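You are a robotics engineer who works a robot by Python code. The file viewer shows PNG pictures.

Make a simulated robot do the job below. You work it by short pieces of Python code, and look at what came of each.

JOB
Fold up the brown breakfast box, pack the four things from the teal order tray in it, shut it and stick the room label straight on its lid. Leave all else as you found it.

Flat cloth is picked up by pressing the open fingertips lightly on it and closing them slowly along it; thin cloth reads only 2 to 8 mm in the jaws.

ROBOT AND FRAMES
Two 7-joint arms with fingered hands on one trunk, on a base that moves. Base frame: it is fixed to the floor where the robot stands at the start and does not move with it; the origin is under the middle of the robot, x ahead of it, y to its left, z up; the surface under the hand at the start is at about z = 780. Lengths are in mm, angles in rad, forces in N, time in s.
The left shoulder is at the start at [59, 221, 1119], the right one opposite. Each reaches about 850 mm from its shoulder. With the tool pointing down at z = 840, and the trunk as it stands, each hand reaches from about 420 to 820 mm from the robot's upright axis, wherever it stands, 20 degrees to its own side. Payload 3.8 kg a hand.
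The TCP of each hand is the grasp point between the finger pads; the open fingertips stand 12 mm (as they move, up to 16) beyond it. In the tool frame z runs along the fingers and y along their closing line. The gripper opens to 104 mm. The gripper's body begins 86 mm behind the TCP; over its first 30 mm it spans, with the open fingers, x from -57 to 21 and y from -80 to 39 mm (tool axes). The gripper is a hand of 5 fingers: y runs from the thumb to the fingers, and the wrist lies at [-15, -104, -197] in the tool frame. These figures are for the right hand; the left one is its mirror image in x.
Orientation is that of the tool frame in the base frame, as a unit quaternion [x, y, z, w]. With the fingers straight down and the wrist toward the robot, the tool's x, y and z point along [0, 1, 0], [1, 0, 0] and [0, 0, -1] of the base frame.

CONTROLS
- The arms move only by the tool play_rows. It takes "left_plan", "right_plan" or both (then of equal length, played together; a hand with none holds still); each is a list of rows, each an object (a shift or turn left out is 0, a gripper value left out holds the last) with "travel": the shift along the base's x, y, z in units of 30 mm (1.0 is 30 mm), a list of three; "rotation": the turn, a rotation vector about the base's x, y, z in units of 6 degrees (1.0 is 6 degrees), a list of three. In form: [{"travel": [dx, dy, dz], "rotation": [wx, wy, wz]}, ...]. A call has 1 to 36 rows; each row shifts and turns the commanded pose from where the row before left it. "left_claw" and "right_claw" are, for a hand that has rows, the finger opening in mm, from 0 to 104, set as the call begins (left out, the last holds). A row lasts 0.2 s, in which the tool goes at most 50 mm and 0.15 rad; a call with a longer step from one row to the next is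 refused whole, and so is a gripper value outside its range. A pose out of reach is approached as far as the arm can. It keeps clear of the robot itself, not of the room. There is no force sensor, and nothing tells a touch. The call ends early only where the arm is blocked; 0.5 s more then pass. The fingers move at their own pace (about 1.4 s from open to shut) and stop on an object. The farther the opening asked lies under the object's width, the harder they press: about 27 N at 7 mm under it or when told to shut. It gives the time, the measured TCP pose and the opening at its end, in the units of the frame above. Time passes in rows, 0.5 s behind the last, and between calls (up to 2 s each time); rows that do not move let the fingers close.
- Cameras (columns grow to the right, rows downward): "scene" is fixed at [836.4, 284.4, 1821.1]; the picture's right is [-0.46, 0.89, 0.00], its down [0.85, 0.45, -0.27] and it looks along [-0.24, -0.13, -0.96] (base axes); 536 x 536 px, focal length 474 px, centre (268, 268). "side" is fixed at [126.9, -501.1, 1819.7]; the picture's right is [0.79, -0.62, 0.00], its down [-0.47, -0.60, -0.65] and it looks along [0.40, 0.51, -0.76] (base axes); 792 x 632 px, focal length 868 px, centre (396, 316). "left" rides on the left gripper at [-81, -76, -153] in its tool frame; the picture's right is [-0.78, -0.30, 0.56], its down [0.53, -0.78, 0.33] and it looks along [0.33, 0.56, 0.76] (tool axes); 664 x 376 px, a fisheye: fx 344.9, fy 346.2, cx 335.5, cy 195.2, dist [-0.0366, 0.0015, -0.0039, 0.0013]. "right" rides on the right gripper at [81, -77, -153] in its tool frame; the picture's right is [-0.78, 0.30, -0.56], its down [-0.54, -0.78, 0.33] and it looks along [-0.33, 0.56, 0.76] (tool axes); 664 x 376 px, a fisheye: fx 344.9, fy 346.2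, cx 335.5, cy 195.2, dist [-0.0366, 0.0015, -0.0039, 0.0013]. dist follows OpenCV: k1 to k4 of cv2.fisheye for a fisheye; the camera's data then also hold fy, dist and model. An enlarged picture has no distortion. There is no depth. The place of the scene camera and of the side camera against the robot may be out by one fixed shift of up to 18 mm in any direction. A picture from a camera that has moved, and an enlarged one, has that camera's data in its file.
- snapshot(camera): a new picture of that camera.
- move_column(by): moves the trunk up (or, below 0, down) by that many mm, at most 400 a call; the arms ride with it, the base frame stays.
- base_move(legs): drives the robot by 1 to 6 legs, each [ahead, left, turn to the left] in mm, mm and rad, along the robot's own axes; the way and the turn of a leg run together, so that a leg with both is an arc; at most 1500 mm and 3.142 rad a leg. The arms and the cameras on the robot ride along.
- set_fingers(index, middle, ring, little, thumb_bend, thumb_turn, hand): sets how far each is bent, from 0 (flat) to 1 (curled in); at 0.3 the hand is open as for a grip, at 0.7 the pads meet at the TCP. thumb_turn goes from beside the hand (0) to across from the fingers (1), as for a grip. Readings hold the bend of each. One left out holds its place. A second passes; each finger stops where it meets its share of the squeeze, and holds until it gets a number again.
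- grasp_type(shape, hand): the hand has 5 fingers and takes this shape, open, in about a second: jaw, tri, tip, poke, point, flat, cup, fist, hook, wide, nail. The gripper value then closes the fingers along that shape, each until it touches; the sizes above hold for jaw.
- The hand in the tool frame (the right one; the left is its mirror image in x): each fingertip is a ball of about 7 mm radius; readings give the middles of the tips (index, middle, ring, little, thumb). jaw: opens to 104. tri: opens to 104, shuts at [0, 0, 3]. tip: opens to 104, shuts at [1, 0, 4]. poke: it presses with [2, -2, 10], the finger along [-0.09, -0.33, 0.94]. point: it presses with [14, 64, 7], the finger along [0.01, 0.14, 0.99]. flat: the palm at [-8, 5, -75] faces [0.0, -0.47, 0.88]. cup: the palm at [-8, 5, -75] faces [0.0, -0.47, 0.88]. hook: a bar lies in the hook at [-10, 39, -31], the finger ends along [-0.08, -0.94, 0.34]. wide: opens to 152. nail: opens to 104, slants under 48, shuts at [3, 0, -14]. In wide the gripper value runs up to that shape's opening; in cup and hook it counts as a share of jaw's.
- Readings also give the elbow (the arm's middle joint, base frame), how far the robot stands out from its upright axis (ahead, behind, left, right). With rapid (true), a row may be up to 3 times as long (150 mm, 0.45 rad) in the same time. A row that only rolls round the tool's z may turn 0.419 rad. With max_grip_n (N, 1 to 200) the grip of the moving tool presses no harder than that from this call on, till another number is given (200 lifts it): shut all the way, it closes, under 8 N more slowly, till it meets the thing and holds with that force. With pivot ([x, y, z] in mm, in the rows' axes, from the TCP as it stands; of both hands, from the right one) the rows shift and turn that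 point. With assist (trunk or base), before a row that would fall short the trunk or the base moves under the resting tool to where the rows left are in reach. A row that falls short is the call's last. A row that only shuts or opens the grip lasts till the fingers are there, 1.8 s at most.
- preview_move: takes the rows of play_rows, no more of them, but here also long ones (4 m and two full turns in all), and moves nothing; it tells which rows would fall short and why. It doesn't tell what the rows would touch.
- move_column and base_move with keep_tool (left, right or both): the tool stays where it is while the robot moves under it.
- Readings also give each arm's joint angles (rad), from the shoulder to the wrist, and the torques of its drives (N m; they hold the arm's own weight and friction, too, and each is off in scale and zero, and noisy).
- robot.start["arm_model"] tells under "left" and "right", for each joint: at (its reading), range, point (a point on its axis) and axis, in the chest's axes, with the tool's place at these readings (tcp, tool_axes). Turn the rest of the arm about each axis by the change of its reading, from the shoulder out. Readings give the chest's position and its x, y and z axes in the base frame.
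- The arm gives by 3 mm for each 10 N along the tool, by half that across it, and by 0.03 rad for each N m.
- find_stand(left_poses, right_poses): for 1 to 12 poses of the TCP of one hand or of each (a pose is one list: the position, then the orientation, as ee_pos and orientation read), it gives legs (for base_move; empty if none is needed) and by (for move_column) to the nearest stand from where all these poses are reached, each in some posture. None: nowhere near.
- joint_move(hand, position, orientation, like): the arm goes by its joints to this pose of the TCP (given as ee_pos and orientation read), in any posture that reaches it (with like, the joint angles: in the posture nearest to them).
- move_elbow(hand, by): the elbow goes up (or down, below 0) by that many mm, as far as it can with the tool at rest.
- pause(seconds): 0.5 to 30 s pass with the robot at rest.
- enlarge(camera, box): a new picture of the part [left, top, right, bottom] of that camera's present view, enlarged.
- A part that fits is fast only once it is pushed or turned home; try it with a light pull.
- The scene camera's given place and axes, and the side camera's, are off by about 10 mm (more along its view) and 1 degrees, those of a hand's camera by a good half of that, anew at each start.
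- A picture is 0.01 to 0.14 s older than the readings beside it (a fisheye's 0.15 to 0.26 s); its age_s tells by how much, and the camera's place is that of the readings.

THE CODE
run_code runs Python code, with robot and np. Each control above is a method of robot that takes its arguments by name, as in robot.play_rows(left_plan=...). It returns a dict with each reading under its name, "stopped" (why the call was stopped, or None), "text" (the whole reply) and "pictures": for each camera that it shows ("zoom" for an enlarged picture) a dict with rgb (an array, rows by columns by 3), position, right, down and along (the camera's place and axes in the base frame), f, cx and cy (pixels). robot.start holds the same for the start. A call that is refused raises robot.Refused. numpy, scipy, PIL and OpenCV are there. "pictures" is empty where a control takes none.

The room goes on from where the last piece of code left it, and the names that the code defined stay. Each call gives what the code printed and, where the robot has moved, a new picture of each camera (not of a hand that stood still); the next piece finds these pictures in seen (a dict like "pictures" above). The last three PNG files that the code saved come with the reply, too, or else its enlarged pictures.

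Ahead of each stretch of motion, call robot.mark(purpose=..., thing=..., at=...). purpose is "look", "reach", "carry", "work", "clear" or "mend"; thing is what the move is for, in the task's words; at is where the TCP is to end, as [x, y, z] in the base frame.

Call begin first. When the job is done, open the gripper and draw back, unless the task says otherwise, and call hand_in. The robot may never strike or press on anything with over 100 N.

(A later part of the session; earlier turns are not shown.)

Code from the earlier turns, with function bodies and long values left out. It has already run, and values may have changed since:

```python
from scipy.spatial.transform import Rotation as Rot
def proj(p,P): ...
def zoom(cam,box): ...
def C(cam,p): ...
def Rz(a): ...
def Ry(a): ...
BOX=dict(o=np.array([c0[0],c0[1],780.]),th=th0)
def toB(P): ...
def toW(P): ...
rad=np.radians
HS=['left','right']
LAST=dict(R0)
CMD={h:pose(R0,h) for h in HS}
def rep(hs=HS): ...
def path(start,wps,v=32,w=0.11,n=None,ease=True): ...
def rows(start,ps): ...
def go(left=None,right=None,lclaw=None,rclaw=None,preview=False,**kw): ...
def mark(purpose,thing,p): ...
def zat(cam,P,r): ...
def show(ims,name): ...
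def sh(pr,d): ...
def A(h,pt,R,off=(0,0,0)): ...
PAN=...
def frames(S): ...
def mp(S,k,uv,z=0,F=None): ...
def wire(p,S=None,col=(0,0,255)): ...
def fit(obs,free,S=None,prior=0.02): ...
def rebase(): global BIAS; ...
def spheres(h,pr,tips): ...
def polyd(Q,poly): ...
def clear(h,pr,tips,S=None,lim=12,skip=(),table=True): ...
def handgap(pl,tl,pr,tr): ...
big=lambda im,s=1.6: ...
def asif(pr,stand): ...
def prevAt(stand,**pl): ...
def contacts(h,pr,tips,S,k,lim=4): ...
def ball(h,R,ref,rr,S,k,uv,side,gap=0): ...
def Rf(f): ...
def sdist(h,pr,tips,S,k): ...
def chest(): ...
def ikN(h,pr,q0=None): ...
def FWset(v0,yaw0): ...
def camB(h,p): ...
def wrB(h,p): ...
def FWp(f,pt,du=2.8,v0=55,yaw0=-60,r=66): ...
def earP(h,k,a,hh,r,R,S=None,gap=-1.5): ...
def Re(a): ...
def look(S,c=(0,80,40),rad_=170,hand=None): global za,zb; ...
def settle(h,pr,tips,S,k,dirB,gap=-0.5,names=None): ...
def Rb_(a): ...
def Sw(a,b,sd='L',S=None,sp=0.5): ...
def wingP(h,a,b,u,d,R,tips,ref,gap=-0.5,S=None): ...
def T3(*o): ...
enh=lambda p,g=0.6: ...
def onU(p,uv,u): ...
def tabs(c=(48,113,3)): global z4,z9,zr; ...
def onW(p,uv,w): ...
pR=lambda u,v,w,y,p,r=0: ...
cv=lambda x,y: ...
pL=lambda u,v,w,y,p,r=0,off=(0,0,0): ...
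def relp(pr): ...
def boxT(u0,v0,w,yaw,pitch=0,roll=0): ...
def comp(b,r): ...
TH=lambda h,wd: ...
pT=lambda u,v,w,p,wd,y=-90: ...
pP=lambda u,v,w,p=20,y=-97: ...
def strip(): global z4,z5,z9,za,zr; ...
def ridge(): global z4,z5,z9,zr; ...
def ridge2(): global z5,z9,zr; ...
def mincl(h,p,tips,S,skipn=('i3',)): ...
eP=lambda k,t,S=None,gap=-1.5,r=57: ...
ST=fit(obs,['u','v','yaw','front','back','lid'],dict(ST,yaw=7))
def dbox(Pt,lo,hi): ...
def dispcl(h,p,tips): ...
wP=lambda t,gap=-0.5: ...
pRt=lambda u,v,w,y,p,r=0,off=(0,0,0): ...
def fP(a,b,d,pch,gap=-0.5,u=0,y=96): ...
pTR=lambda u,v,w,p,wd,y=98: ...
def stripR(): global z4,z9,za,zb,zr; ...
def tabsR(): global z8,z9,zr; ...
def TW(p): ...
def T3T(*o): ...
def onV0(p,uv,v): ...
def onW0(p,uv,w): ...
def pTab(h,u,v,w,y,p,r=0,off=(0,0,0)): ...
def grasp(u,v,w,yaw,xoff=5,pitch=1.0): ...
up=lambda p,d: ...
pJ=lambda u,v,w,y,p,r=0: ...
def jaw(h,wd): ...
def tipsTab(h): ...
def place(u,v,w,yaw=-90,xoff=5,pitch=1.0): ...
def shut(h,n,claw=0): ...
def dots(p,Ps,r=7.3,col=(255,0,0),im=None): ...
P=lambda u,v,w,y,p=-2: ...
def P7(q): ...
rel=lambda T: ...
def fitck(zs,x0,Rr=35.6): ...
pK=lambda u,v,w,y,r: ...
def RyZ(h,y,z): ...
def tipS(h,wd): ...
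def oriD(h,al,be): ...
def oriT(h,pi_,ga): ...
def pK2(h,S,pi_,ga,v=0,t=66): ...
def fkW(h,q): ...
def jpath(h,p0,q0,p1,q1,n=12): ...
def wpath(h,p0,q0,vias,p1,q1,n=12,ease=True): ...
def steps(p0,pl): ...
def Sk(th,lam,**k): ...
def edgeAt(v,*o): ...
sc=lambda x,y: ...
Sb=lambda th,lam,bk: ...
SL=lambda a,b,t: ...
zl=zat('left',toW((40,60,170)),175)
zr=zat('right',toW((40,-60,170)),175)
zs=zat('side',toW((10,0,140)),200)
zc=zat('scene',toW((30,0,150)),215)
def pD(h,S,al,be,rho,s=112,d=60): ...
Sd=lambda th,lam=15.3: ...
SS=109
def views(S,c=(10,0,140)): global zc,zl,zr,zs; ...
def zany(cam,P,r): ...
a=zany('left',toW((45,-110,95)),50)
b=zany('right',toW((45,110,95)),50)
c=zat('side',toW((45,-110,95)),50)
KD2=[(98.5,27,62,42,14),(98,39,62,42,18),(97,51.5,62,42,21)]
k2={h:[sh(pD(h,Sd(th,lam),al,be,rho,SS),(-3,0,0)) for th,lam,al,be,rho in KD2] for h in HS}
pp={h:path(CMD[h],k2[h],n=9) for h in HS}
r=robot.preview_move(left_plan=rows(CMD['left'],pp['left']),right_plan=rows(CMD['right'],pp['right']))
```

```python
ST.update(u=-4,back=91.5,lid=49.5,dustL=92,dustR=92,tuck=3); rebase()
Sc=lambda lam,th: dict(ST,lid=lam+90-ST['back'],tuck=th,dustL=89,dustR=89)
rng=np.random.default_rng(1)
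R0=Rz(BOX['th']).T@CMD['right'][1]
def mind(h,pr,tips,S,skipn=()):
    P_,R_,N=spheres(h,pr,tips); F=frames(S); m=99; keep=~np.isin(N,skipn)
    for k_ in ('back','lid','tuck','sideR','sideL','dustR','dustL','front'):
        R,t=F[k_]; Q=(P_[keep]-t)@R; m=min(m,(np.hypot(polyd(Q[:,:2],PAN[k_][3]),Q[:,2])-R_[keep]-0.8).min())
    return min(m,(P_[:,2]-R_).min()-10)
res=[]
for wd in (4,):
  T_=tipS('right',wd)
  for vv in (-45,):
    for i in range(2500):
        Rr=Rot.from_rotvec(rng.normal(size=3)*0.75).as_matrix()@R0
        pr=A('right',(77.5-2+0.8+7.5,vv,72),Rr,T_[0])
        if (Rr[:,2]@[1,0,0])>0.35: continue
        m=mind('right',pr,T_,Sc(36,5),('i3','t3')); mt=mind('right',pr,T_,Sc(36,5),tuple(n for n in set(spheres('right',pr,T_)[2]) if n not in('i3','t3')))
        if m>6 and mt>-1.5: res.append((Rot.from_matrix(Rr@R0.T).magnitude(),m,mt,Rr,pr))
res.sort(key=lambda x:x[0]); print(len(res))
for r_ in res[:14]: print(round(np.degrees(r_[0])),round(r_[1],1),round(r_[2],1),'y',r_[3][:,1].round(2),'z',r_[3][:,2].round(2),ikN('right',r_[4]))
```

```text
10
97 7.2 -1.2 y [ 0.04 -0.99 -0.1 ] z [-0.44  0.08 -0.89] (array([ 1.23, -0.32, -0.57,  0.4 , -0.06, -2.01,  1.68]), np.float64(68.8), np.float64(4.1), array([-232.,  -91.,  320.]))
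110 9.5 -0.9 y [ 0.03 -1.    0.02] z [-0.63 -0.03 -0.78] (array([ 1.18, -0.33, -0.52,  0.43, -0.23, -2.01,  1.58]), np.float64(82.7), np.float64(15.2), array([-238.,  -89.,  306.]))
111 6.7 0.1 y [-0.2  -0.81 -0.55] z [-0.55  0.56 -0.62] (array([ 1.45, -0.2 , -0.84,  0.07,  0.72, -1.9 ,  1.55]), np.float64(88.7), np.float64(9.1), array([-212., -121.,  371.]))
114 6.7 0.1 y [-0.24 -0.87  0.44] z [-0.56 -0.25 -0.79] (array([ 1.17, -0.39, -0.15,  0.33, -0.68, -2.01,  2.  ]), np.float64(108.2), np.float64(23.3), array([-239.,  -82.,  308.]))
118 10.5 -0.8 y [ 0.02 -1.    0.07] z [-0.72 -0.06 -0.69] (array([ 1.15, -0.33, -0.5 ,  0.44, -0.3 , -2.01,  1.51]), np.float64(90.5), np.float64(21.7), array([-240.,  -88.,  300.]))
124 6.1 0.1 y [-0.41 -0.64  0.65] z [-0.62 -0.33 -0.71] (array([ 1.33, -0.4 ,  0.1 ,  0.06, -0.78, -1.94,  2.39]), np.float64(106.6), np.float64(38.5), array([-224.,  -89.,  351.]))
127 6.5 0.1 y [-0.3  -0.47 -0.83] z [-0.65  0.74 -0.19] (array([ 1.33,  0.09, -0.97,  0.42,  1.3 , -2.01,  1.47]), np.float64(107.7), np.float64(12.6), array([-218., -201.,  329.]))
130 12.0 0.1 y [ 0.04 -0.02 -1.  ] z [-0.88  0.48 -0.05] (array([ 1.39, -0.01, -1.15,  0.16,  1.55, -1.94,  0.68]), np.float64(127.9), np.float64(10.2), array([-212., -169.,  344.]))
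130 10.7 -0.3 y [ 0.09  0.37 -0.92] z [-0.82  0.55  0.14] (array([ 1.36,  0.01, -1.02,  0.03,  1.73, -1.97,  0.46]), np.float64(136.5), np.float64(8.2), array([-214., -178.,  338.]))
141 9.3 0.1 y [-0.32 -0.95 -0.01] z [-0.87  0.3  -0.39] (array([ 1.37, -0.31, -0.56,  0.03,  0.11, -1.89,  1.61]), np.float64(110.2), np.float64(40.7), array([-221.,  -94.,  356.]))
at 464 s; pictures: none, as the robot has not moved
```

```python
TL=tipS('left',104); TL[0]=[0,58,3]; TL[4]=[0,-60,2.5]
q_now=np.array(LAST['left_joint angles'])
for al,be,pt in [(-15,45,0),(-15,35,0),(-15,55,0),(-15,45,15),(-20,35,15),(-15,30,20),(-15,20,10)]:
    Rr=Ry(-rad(pt))@oriD('left',al,be); pr=A('left',(84.5,102,62),Rr,TL[0])
    out=[]
    for sd in (q_now,[0.6,1.3,-0.7,2.1,1.2,-0.7,1.2],[0.7,1.0,-0.7,1.8,-1.2,0.7,2.4]):
        r=ikN('left',pr,sd); out.append((np.round(r[0],1).tolist(),float(r[1]+r[2])))
    print(al,be,pt,clear('left',pr,TL,Sc(42,3),lim=12),out)
```

```text
-15 45 0 {'sideL:i2': -5, 'back:i2': -2, 'ebL:i2': -2, 'stripL:i2': -1, 'back:i3': 0, 'sideL:i3': 0, 'inL:i2': 0, 'ebL:i3': 1, 'sideL:i1': 2, 'inL:i3': 2, 'lid:i2': 3, 'dustL:i2': 4, 'stripL:i1': 4, 'back:i1': 5, 'lid:i3': 5, 'sideL:t3': 6, 'ebL:i1': 7, 'dustL:i3': 7, 'stripL:i3': 7, 'efL:t3': 8, 'inL:i1': 8, 'sideL:m1': 9, 'sideL:m2': 10, 'stripL:m1': 10, 'ebL:m1': 11, 'stripL:m2': 11, 'lid:i1': 12, 'dustL:i1': 12} [([1.7, 0.9, -2.3, 1.6, 0.4, 0.2, 2.1], 0.0), ([0.6, 0.8, -0.8, 1.6, 1.5, -0.6, 0.3], 0.0), ([1.6, 0.9, -2.1, 1.6, -0.2, 0.2, 2.6], 0.0)]
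-15 35 0 {'sideL:i2': -4, 'back:i2': -1, 'ebL:i2': -1, 'sideL:i3': -1, 'back:i3': 0, 'ebL:i3': 1, 'inL:i2': 1, 'stripL:i2': 2, 'inL:i3': 3, 'sideL:i1': 5, 'lid:i2': 6, 'sideL:t3': 6, 'stripL:i1': 7, 'back:i1': 8, 'lid:i3': 8, 'efL:t3': 8, 'dustL:i2': 8, 'ebL:i1': 9, 'stripL:i3': 9, 'dustL:i3': 10, 'sideL:m1': 12, 'inL:i1': 12} [([1.4, 0.9, -1.9, 1.5, 0.1, 0.3, 2.3], 0.0), ([0.5, 0.8, -0.6, 1.5, 1.8, -0.7, 0.1], 0.0), ([1.3, 1.0, -1.7, 1.5, -0.2, 0.3, 2.5], 0.0)]
-15 55 0 {'sideL:i2': -6, 'back:i2': -3, 'ebL:i2': -2, 'stripL:i2': -2, 'back:i3': -1, 'lid:i2': -1, 'inL:i2': -1, 'dustL:i2': 1, 'ebL:i3': 2, 'sideL:i1': 2, 'sideL:i3': 2, 'inL:i3': 2, 'stripL:i1': 3, 'back:i1': 4, 'lid:i3': 4, 'inL:i1': 5, 'dustL:i3': 6, 'sideL:t3': 6, 'sideL:m1': 6, 'stripL:m1': 6, 'stripL:i3': 6, 'ebL:i1': 7, 'sideL:m2': 7, 'stripL:m2': 7, 'lid:i1': 8, 'efL:t3': 8, 'ebL:m1': 8, 'dustL:i1': 8, 'back:m1': 9, 'ebL:m2': 9, 'back:m2': 10, 'sideL:t2': 11, 'stripL:t2': 11, 'inL:t3': 12, 'inL:m1': 12} [([1.4, 1.0, -1.7, 1.7, 1.5, -0.3, 0.7], 0.0), ([0.7, 0.9, -0.9, 1.7, 1.2, -0.7, 0.5], 0.0), ([0.4, -0.1, 0.2, 1.7, -2.6, 1.4, 3.0], 2.5)]
-15 45 15 {'sideL:i2': -8, 'back:i2': -7, 'ebL:i2': -7, 'stripL:i2': -5, 'back:i3': -3, 'inL:i2': -3, 'ebL:i3': -2, 'sideL:i3': -1, 'inL:i3': -1, 'lid:i2': 1, 'sideL:i1': 1, 'stripL:i1': 1, 'dustL:i2': 2, 'back:i1': 4, 'lid:i3': 4, 'ebL:i1': 5, 'dustL:i3': 6, 'sideL:t3': 6, 'stripL:i3': 6, 'inL:i1': 6, 'efL:t3': 8, 'lid:i1': 9, 'dustL:i1': 9, 'sideL:m1': 9, 'sideL:m2': 10, 'ebL:m1': 11, 'stripL:m1': 12} [([1.1, 1.0, -1.6, 1.6, -0.1, 0.1, 2.0], 0.0), ([0.6, 0.9, -0.9, 1.6, 1.7, -0.3, 0.0], 0.0), ([1.1, 1.0, -1.5, 1.6, -0.5, 0.1, 2.4], 0.0)]
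-20 35 15 {'sideL:i2': -6, 'back:i2': -3, 'ebL:i2': -3, 'sideL:i3': -2, 'back:i3': -1, 'ebL:i3': -1, 'stripL:i2': 0, 'inL:i2': 0, 'inL:i3': 1, 'sideL:i1': 4, 'lid:i2': 5, 'stripL:i1': 5, 'back:i1': 7, 'lid:i3': 7, 'dustL:i2': 7, 'ebL:i1': 8, 'stripL:i3': 8, 'dustL:i3': 9, 'inL:i1': 11} [([0.8, 0.9, -1.1, 1.4, -0.6, 0.5, 2.4], 0.0), ([0.4, 0.7, -0.5, 1.4, 1.9, -0.7, -0.4], 0.0), ([0.8, 0.9, -1.1, 1.4, -0.6, 0.5, 2.4], 0.0)]
-15 30 20 {'sideL:i2': -8, 'back:i2': -5, 'ebL:i2': -5, 'sideL:i3': -4, 'back:i3': -3, 'ebL:i3': -2, 'inL:i2': -1, 'inL:i3': 0, 'stripL:i2': 2, 'lid:i2': 6, 'sideL:t3': 6, 'sideL:i1': 6, 'stripL:i1': 6, 'back:i1': 8, 'lid:i3': 8, 'efL:t3': 8, 'dustL:i2': 8, 'ebL:i1': 9, 'stripL:i3': 9, 'dustL:i3': 10} [([0.5, 0.8, -0.8, 1.4, -0.7, 0.5, 2.4], 0.0), ([0.3, 0.5, -0.3, 1.4, 1.9, -0.7, -0.5], 0.0), ([0.6, 0.8, -0.9, 1.4, -0.6, 0.5, 2.3], 0.0)]
-15 20 10 {'sideL:i2': -4, 'back:i2': -2, 'ebL:i2': -2, 'sideL:i3': -2, 'back:i3': 0, 'ebL:i3': 0, 'inL:i2': 1, 'inL:i3': 2, 'sideL:t3': 6, 'stripL:i2': 7, 'efL:t3': 8, 'lid:i2': 10, 'sideL:i1': 10, 'lid:i3': 11, 'dustL:i2': 11, 'stripL:i3': 11, 'stripL:i1': 12} [([0.6, 0.8, -0.9, 1.3, -0.4, 0.6, 2.4], 0.0), ([0.4, 0.5, -0.3, 1.3, 1.9, -0.9, -0.4], 0.0), ([0.7, 0.8, -1.0, 1.3, -0.4, 0.6, 2.4], 0.0)]
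at 464 s; pictures: none, as the robot has not moved
```

```python
Rb_=Ry(-rad(15))@oriD('left',-18,38)
bs=settle('left',A('left',(92,102,60),Rb_,TL[0]),TL,Sc(42,3),'sideL',(1,0,0),gap=0.5,names=['i1','i2','i3'])
print(toB(bs[0]).round(0),clear('left',bs,TL,Sc(42,3),lim=10), (toB(bs[0]+bs[1]@TL[0])).round(0))
bs_pre=sh(bs,(9,14,0))
# release
rel={h:[sh(CMD[h],(1,(5 if h=='left' else -5),4)),sh(CMD[h],(2,(8 if h=='left' else -8),7))] for h in HS}
out={h:path(rel[h][-1],[sh(rel[h][-1],(-38,(10 if h=='left' else -10),10))],n=3,ease=False) for h in HS}
for h in HS: print([clear(h,q_,tipS(h,28),Sc(46,3),lim=7) for q_ in rel[h]+out[h]])
oL=out['left'][-1]; oR=out['right'][-1]
qa=ikN('left',oL)[0]; qb=ikN('left',bs_pre,[0.8,0.9,-1.2,1.5,-0.4,0.3,2.3])[0]; print(qa,qb)
pl,_=wpath('left',oL,qa,[(-88,178,122),(-20,195,92),(35,168,58)],bs_pre,qb,n=15)
VT=28; GA=16
tp=lambda S,pi_: pK2('right',S,pi_,GA,VT,63)
t1=tp(Sc(42,3),74); preT=sh(t1,(-42,-6,18))
pr_=path(oR,[(toW((-140,-85,175)),SL(oR,preT,0.45)),(toW((-135,-10,245)),SL(oR,preT,0.85)),preT],n=15)
print(steps(oL,pl),steps(oR,pr_))
for i,(a_,b_) in enumerate(zip(pl,pr_)): print(toB(a_[0]).round(0),clear('left',a_,tipS('left',min(104,28+15*(i+1))),Sc(44,3),lim=12),'|',toB(b_[0]).round(0),clear('right',b_,tipS('right',30),Sc(40,3),lim=15),clear('right',b_,tipS('right',30),Sc(49,3),lim=15),handgap(a_,TL,b_,tipS('right',30))[0])
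KT=[(15,53,86),(30,53,90),(50,47,92),(70,41,92),(90,36,92)]
kt=[tp(Sc(lam,th),pi_) for th,lam,pi_ in KT]; q=None
for k_,p_ in zip(KT,kt):
    r=ikN('right',p_,q); q=r[0]; print(k_,toB(p_[0]).round(0),r,clear('right',p_,tipS('right',2),Sc(k_[1],k_[0]),lim=10))
r=robot.preview_move(left_plan=rows(CMD['left'],rel['left']+out['left']+pl+[bs]*6),right_plan=rows(CMD['right'],rel['right']+out['right']+pr_+[t1]+kt)); print(r['text'][:300])
```

```text
[ 40. 122.  48.] {'sideL:i2': 0, 'back:i2': 4, 'ebL:i2': 4, 'sideL:i1': 4, 'sideL:i3': 5, 'stripL:i2': 5, 'back:i3': 6, 'ebL:i3': 6, 'stripL:i1': 6, 'back:i1': 7, 'inL:i2': 7, 'ebL:i1': 8, 'inL:i3': 8, 'lid:i2': 9} [ 93. 102.  60.]
[{}, {}, {}, {}, {}]
[{}, {}, {}, {}, {}]
[-0.19  0.37 -0.73  2.22 -1.2  -1.23  2.47] [ 1.02  0.94 -1.45  1.41 -0.21  0.37  2.17]
(np.float64(24.8), 0.684) (np.float64(24.0), 0.107)
[-86. 125. 123.] {} | [ -88. -120.  124.] {} {} 106
[-89. 137. 123.] {} | [ -95. -118.  128.] {} {} 119
[-90. 156. 123.] {} | [-107. -114.  135.] {} {} 137
[-89. 173. 122.] {} | [-120. -107.  144.] {} {} 154
[-84. 184. 120.] {} | [-130. -100.  154.] {} {} 176
[-67. 192. 113.] {} | [-137.  -92.  165.] {} {} 189
[-45. 195. 104.] {} | [-140.  -84.  176.] {} {} 204
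[-23. 195.  94.] {} | [-141.  -73.  190.] {} {} 219
[ -6. 191.  84.] {} | [-140.  -58.  206.] {} {} 232
[ 11. 184.  74.] {} | [-139.  -40.  222.] {} {} 227
[ 26. 175.  64.] {} | [-137.  -22.  237.] {} {} 221
[ 38. 164.  56.] {} | [-133.   -5.  248.] {} {} 215
[ 45. 150.  51.] {} | [-124.    9.  255.] {} {} 205
[ 48. 140.  48.] {} | [-117.   17.  258.] {} {'tuck:t3': 14} 198
[ 49. 136.  48.] {} | [-115.   20.  259.] {} {'tuck:t3': 12} 195
(15, 53, 86) [-106.   26.  198.] (array([ 0.42,  0.66, -1.34,  2.  , -1.84, -1.14,  2.1 ]), np.float64(0.0), np.float64(0.0), array([-427., -338.,  178.])) {'tuck:t3': -1, 'tuck:i3': 0, 'tuck:i2': 1, 'tuck:r1': 10}
(30, 53, 90) [-111.   26.  182.] (array([ 0.47,  0.64, -1.42,  1.89, -1.91, -1.25,  2.16]), np.float64(0.0), np.float64(0.0), array([-416., -333.,  179.])) {'tuck:t3': -1, 'tuck:i3': 0, 'tuck:i2': 4}
(50, 47, 92) [-100.   26.  179.] (array([ 0.52,  0.62, -1.45,  1.83, -1.92, -1.29,  2.19]), np.float64(0.0), np.float64(0.0), array([-403., -328.,  180.])) {'tuck:t3': -1, 'tuck:i3': 0, 'tuck:i2': 7, 'tuck:t2': 8}
(70, 41, 92) [-85.  26. 175.] (array([ 0.56,  0.6 , -1.46,  1.78, -1.9 , -1.29,  2.22]), np.float64(0.0), np.float64(0.0), array([-393., -323.,  182.])) {'tuck:t3': -1, 'tuck:i3': 0, 'tuck:t2': 5, 'tuck:i2': 10}
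(90, 36, 92) [-67.  26. 168.] (array([ 0.59,  0.57, -1.46,  1.71, -1.88, -1.29,  2.26]), np.float64(0.0), np.float64(0.0), array([-383., -317.,  182.])) {'tuck:t3': -3, 'tuck:i3': -1, 'tuck:t2': 2, 'table:wrist': 9}
every row is in reach
left fingertips at the last pose, as now bent (base frame): [[606.0, 590.0, 828.0], [599.0, 645.0, 859.0], [602.0, 661.0, 852.0], [603.0, 673.0, 847.0], [593.0, 592.0, 826.0]]
right fingertips at the last pose, as now bent (base frame): [[515.0, 485.0, 952.0], [464.0, 449.0, 94
at 464 s; pictures: scene, side
```

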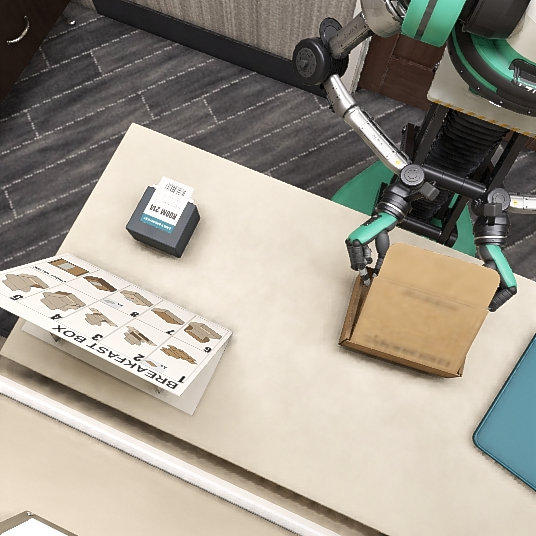

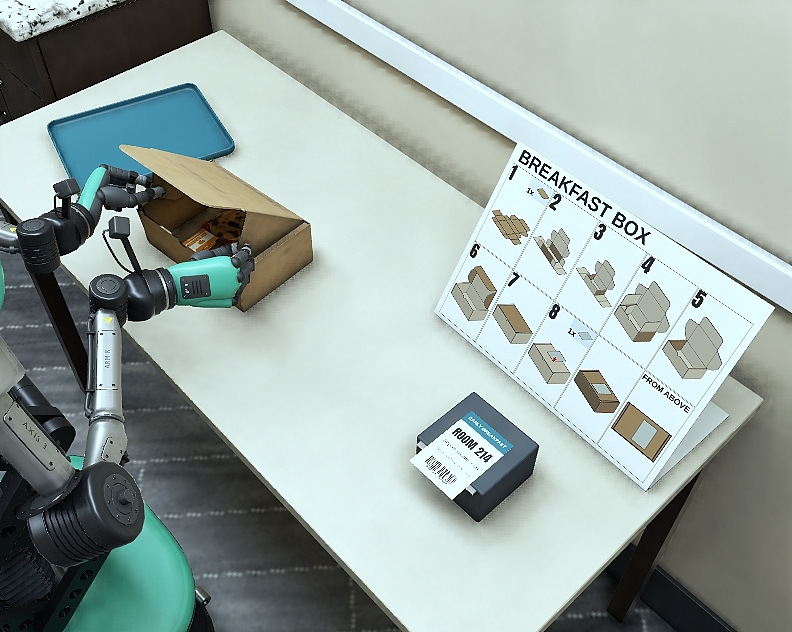

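```python
pl=path(oL,[(toW((-88,178,122)),SL(oL,bs_pre,0.3)),(toW((-20,195,92)),SL(oL,bs_pre,0.65)),(toW((35,168,58)),SL(oL,bs_pre,0.92)),bs_pre],n=15)
print(steps(oL,pl),[clear('left',a_,tipS('left',min(104,28+15*(i+1))),Sc(44,3),lim=12) for i,a_ in enumerate(pl)])
r=robot.preview_move(left_plan=rows(CMD['left'],rel['left']+out['left']+pl+[bs]*6),right_plan=rows(CMD['right'],rel['right']+out['right']+pr_+[t1]+kt)); print(r['text'][:200])
if 'every row' in r['text']:
    mark('clear','dust flaps of the lid',oL[0]); go(left=rel['left']+[rel['left'][-1]]+out['left'],right=rel['right']+[rel['right'][-1]]+out['right'],lclaw=30,rclaw=30,max_grip_n=200); rep()
```

```text
(np.float64(23.1), 0.118) [{}, {}, {}, {}, {}, {}, {}, {}, {}, {}, {}, {}, {}, {}, {}]
every row is in reach
left fingertips at the last pose, as now bent (base frame): [[606.0, 590.0, 828.0], [599.0, 645.0, 859.0], [602.0, 661.0, 853.0], [603.0, 673.0, 847.0], [593.0, 592.0, 826.0]]
ri
left tcp [-86.1 120.3 123. ] ypr [ 42.5  23.3 -64.9] err [-1.1 -0.1 -0.2] [0.  0.  0.3] w 31.6 tip q [ 0.26  0.66 -1.16  2.22 -0.96 -1.63  2.68]
   tips [[-73.5, 138.3, 125.7], [-130.7, 136.0, 134.2], [-143.9, 140.7, 121.5], [-153.1, 146.5, 113.6], [-92.9, 99.0, 117.6]]
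right tcp [ -86.2 -119.9  124.4] ypr [-42.2  23.4  65. ] err [-1.2  0.5  1.2] [ 0.1 -0.   0.1] w 29.5 tip q [ 0.08  0.8  -0.88  2.27 -0.89 -1.25  2.66]
   tips [[-73.0, -137.7, 126.3], [-131.7, -136.0, 135.1], [-143.8, -141.4, 122.2], [-153.9, -146.7, 114.3], [-94.0, -98.4, 118.8]]
at 466 s; pictures: scene, right, left, side
```

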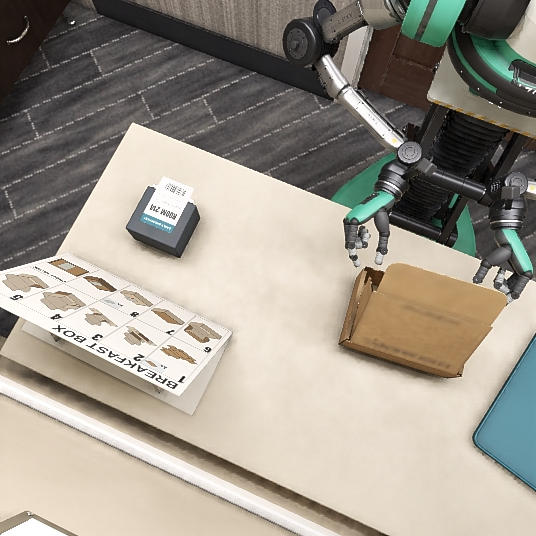

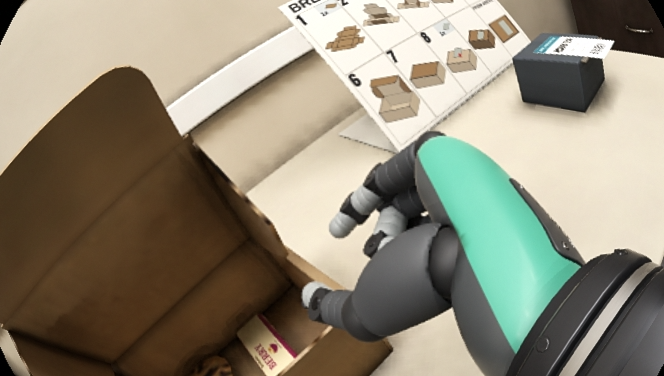

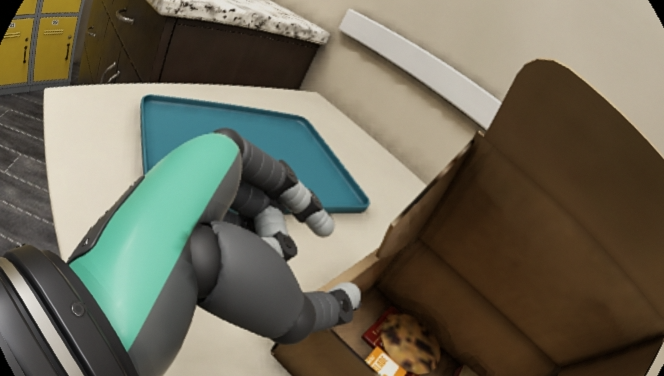

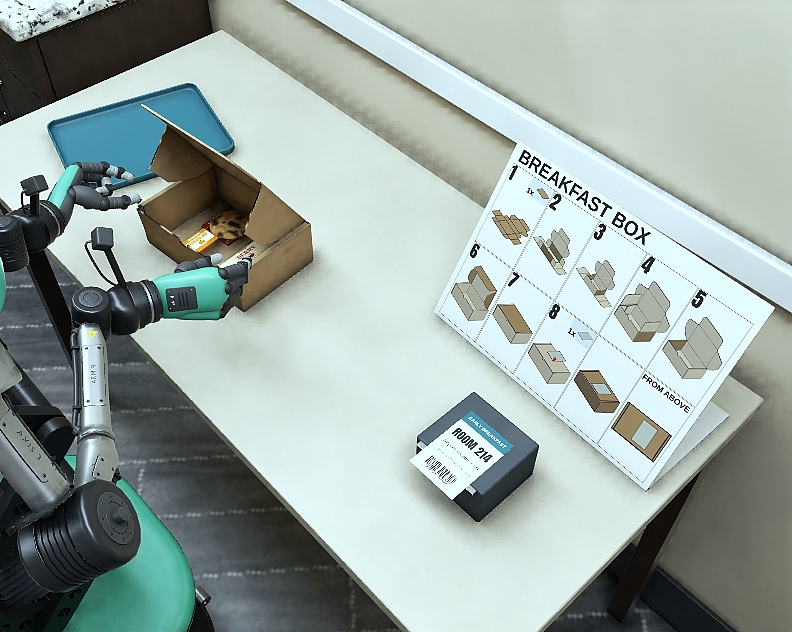

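```python
views(Sc(35,3),(0,0,140)); show([zl,zr],'a.png')
```

```text
at 466 s; pictures: b.png, c.png, a.png
```

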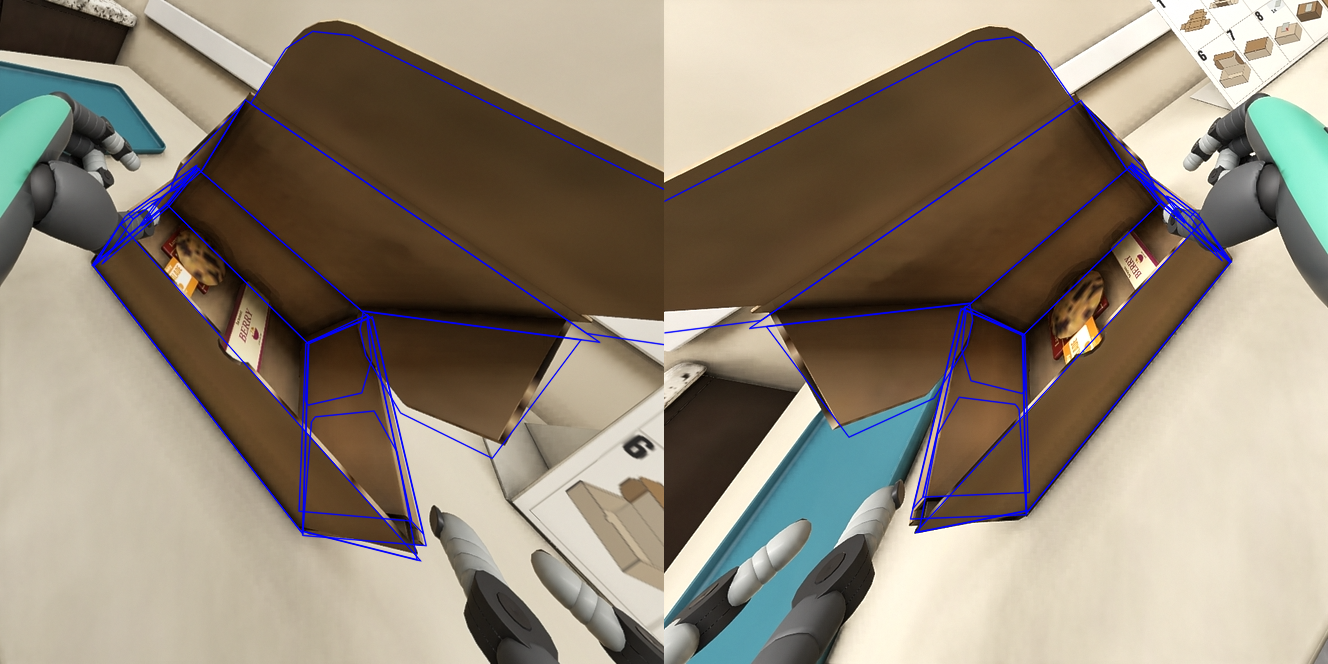

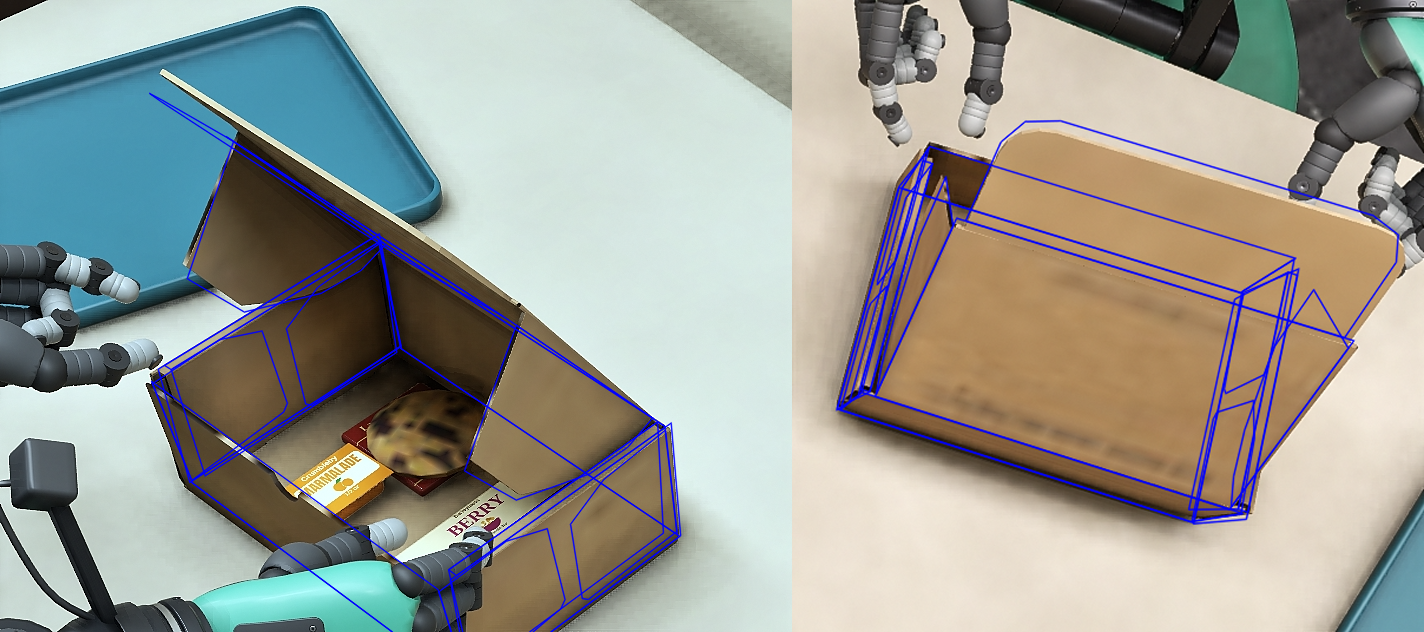

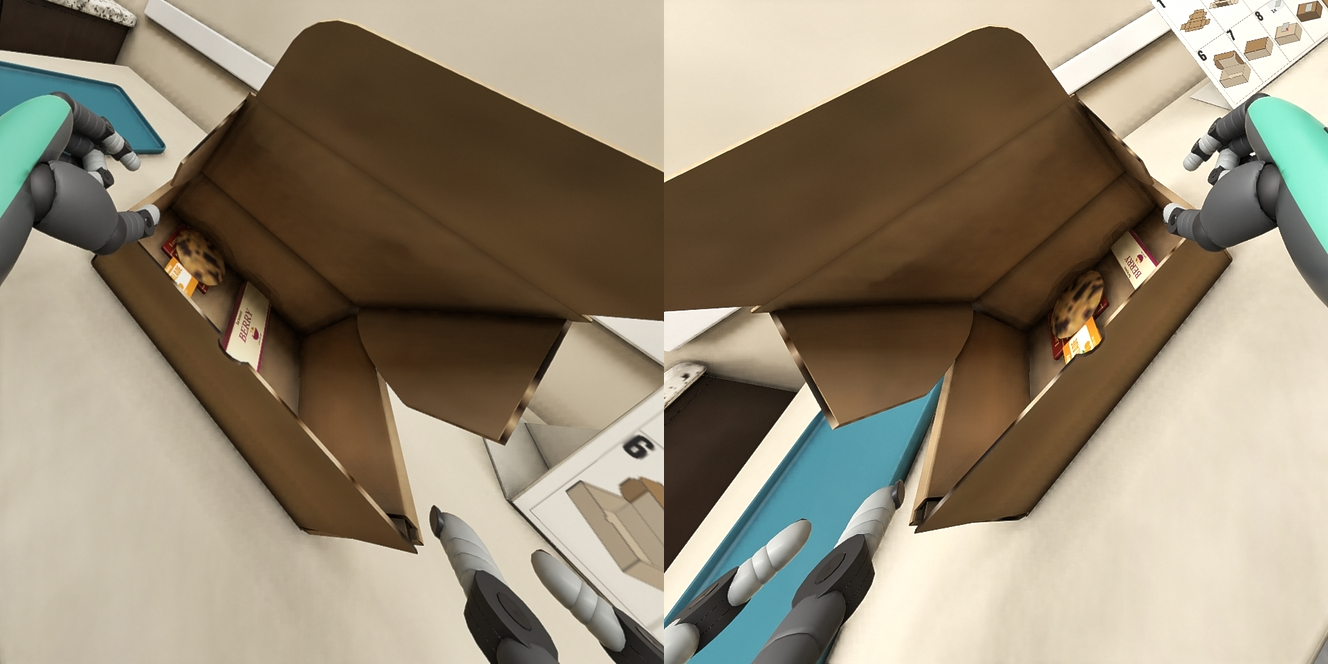

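```python
obs=[(zl,(249,93),'lid',(311,108)),(zl,(592,322),'lid',(311,-108)),(zl,(503,442),'dustR',(278,-182)),(zl,(408,406),'dustR',(228,-182)),(zl,(417,553),'front',(-159.8,-116)),(zl,(301,528),'bot',(-78,-118)),(zl,(91,262),'bot',(-78,118)),
(zr,(411,93),'lid',(311,-108)),(zr,(87,311),'lid',(311,108)),(zr,(171,427),'dustL',(278,182)),(zr,(262,397),'dustL',(228,182)),(zr,(252,532),'front',(-159.8,116)),(zr,(366,514),'bot',(-78,118)),(zr,(568,258),'bot',(-78,-118)),
(zs,(521,304),'lid',(311,-108)),(zs,(184,262),'dustL',(278,182)),(zs,(244,306),'dustL',(228,182)),(zs,(146,384),'front',(-159.8,116)),(zs,(186,485),'bot',(-78,118)),(zs,(682,538),'bot',(78,-118)),(zs,(162,71),'tuck',(386,88)),
(zc,sc(956,226),'lid',(311,-108)),(zc,sc(1357,346),'lid',(311,108)),(zc,sc(929,143),'front',(-159.8,-116)),(zc,sc(837,410),'bot',(78,-118))]
S1=fit(obs,['u','v','yaw','back','lid','tuck','front','dustL','dustR'],Sc(32,1))
print(edgeAt(28,(zl,(350,27),(664,170)),(zr,(0,183),(300,35)),(zc,sc(1075,131),sc(1365,221))), mp(S1,'tuck',(388.5,28)).round(1))
```

```text
{'u': -0.1, 'v': 0.1, 'yaw': 0.5, 'back': 93.2, 'lid': 27.6, 'tuck': 4.1, 'front': 84.2, 'dustL': 90.5, 'dustR': 91.4} err [1.6 2.3 0.7 1.5 2.2 2.1 3.5 1.  2.4 0.6 0.5 1.3 2.1 2.7 0.6 2.5 1.9 1.6 1.7 2.6 2.2 1.6 1.7 1.9 0.5]
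[-52.7  28.  273.3] [-48.5  27.7 276.7]
at 466 s; pictures: none, as the robot has not moved
```

```python
ST.update(S1); ST.update(tuck=7.0,back=92.5,lid=28.5); rebase()
Rb_=Ry(-rad(15))@oriD('left',-18,38)
bs=settle('left',A('left',(92,102,60),Rb_,TL[0]),TL,Sc(31,7),'sideL',(1,0,0),gap=0.5,names=['i1','i2','i3']); bs_pre=sh(bs,(7,6,0))
oL=CMD['left']; oR=CMD['right']
pl=path(oL,[(toW((-84,178,122)),SL(oL,bs_pre,0.3)),(toW((-20,195,92)),SL(oL,bs_pre,0.65)),(toW((35,166,58)),SL(oL,bs_pre,0.92)),bs_pre],n=15)
t1=tp(Sc(31,7),68); preT=sh(t1,(-26,-3,22))
pr_=path(oR,[(toW((-122,-85,180)),SL(oR,preT,0.45)),(toW((-108,-5,262)),SL(oR,preT,0.85)),preT],n=15)
print(steps(oL,pl),steps(oR,pr_))
print([clear('left',a_,tipS('left',min(104,30+15*(i+1))),Sc(31,7),lim=7) for i,a_ in enumerate(pl)],[clear('right',b_,tipS('right',30),Sc(31,7),lim=10) for b_ in pr_])
KT=[(17,45,86),(30,48,92),(50,44,92),(70,39,92),(92,35,93)]
kt=[tp(Sc(lam,th),pi_) for th,lam,pi_ in KT]
r=robot.preview_move(left_plan=rows(CMD['left'],pl+[bs]*6),right_plan=rows(CMD['right'],pr_+[t1]+kt)); print(r['text'][:30])
if 'every row' in r['text']:
    mark('reach','tuck flap of the lid',preT[0]); go(left=pl,right=pr_,lclaw=104); rep()
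    a=zany('left',toW((70,112,60)),50); b=zat('right',t1[0],60); c=zat('scene',toW((70,112,60)),70)
    show([wire(a),wire(b)],'a.png'); show([big(wire(c),1.3)],'b.png')
```

```text
(np.float64(23.5), 0.118) (np.float64(26.8), 0.104)
[{}, {}, {}, {}, {}, {}, {}, {}, {}, {}, {}, {}, {}, {}, {}] [{}, {}, {}, {}, {}, {}, {}, {}, {}, {}, {}, {}, {}, {}, {}]
every row is in reach
left fin
left tcp [ 46.1 129.5  48.2] ypr [-33.5  20.6 -45.2] err [-0.7  1.4  0.5] [ 0.1 -0.1  0. ] w 98.6 tip q [ 0.55  0.8  -0.76  1.46 -1.12  0.5   2.75]
   tips [[98.9, 110.1, 61.2], [50.2, 171.1, 73.0], [52.9, 187.8, 65.9], [57.7, 199.8, 62.1], [-9.3, 147.2, 33.1]]
right tcp [-72.2  22.1 286.6] ypr [14.9 68.6  5.8] err [-0.7 -0.9  0.8] [-0.1  0.1  0. ] w 29.5 tip q [ 0.49  0.69 -1.1   2.37 -1.03 -0.95  1.53]
   tips [[-60.1, 23.2, 305.3], [-114.8, 0.7, 299.7], [-117.9, -17.4, 298.0], [-121.0, -30.1, 298.7], [-78.1, 22.4, 263.8]]
at 469 s; pictures: scene, right, left, side, a.png, b.png
```

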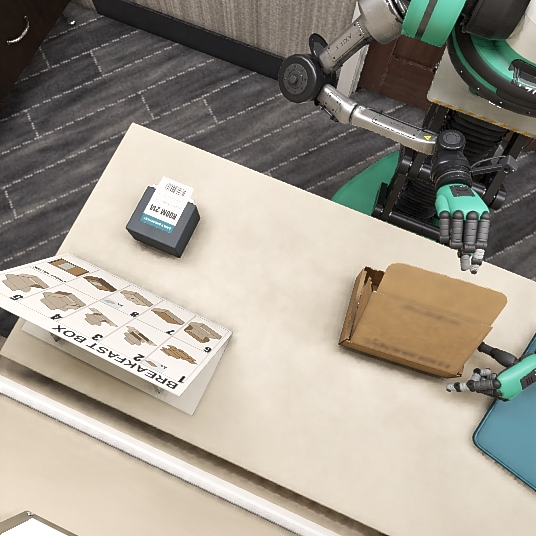

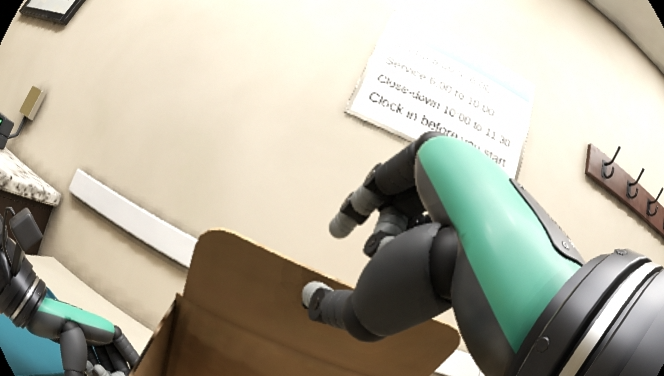

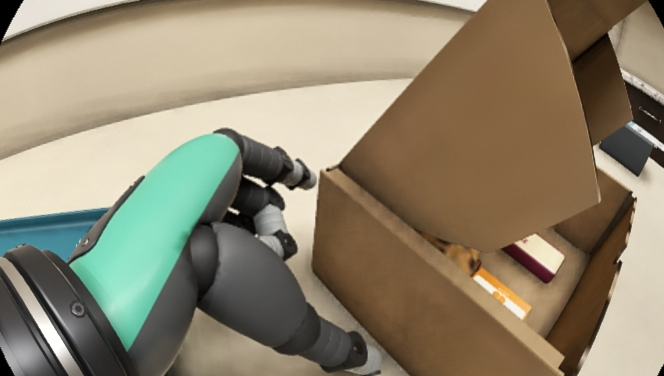

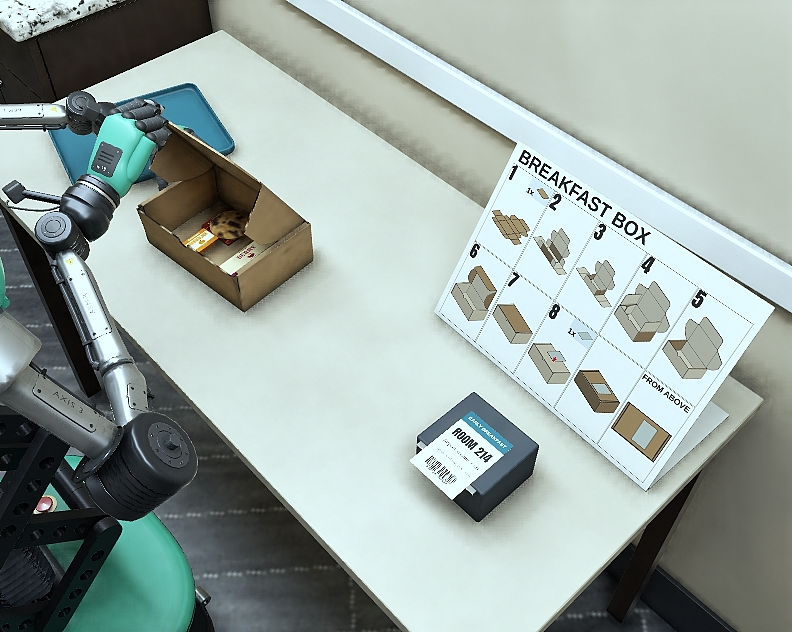

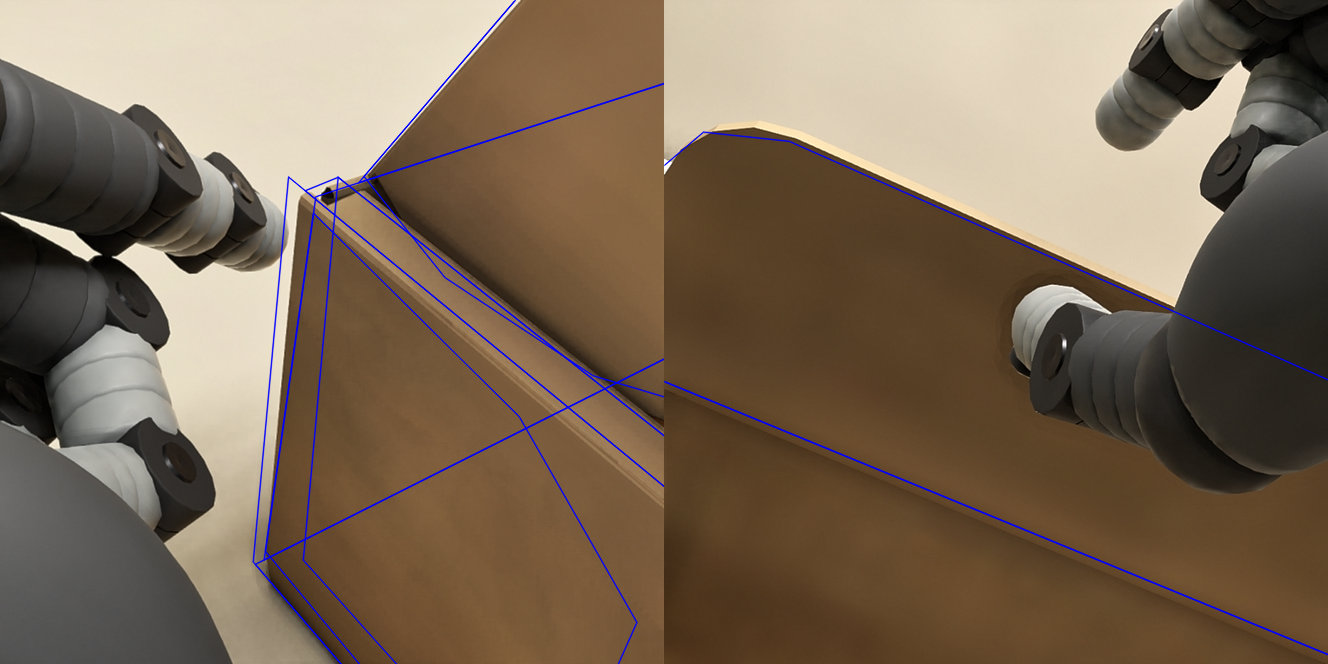

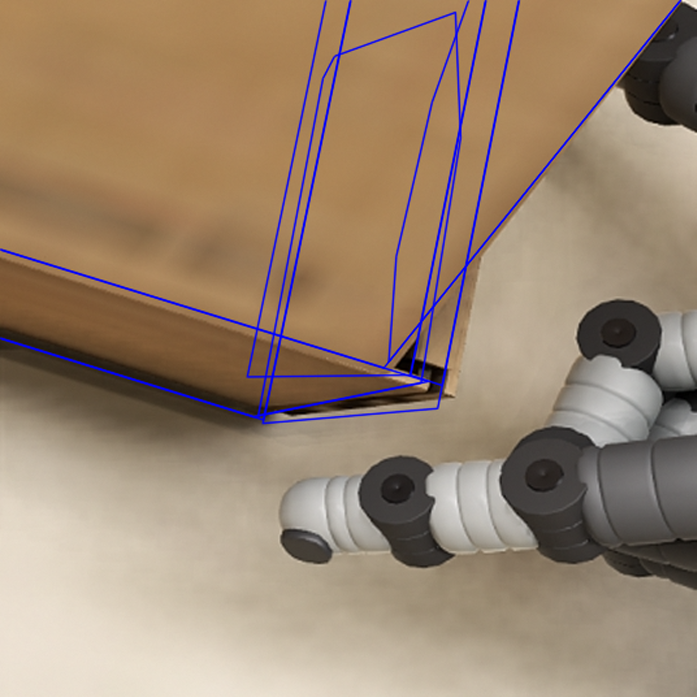

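```python
bs2=sh(bs,(-3.5,0,0))
go(left=path(CMD['left'],[bs2],n=4),right=path(CMD['right'],[t1],n=4),rclaw=22); rep()
pp=[t1]+path(t1,kt[:3],v=13,w=0.07)
mark('work','tuck flap of the lid',kt[2][0]); go(right=pp,rclaw=0,max_grip_n=25); rep()
def views2(S,c=(0,0,120)):
    global zl,zr,zs,zc
    zl=zany('left',toW((-10,60,120)),150); zr=zany('right',toW((-30,30,120)),130); zs=zat('side',toW(c),170); zc=zat('scene',toW(c),190)
    show([wire(zl,S),wire(zr,S)],'b.png'); show([wire(zs,S),big(wire(zc,S),632/536)],'c.png')
views2(Sc(44,50))
```

```text
left tcp [ 36.8 123.1  47.3] ypr [-33.1  20.5 -45.1] err [ 0.5  0.9 -0.4] [ 0.3 -0.1  0.4] w 98.6 tip q [ 0.54  0.82 -0.78  1.5  -1.13  0.47  2.78]
   tips [[92.6, 104.3, 61.0], [40.6, 164.7, 72.2], [43.2, 181.4, 65.2], [48.0, 193.4, 61.4], [-17.8, 139.9, 31.9]]
right tcp [-47.4  26.5 266.9] ypr [15.1 69.   5.9] err [-1.9  0.6  3.1] [ 0.1 -0.2  0.2] w 23.9 tip q [ 0.5   0.65 -1.09  2.26 -1.08 -0.9   1.61]
   tips [[-34.5, 27.9, 286.8], [-88.0, 4.2, 280.2], [-92.2, -12.3, 278.2], [-96.3, -25.8, 276.3], [-52.5, 27.1, 248.2]]
left tcp [ 37.7 124.1  49. ] ypr [-32.7  20.3 -45.3] err [1.4 2.  1.3] [0.2 0.1 0.7] w 98.6 tip q [ 0.54  0.82 -0.78  1.5  -1.13  0.46  2.78]
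   tips [[94.1, 104.5, 62.8], [41.4, 165.7, 73.9], [43.9, 182.5, 66.8], [48.6, 194.5, 63.0], [-17.0, 140.7, 33.8]]
right tcp [-100.8   24.7  189.6] ypr [16.  92.6 -0.7] err [-4.  -1.2  2. ] [ 0.2 -0.7 -0. ] w 12.0 tip q [ 0.43  0.63 -1.33  1.87 -2.   -1.2   2.22]
   tips [[-99.1, 26.5, 203.8], [-155.3, 0.5, 185.1], [-156.4, -17.4, 183.0], [-156.7, -30.8, 181.8], [-104.2, 26.0, 197.6]]
at 482 s; pictures: scene, right, left, side, b.png, c.png
```

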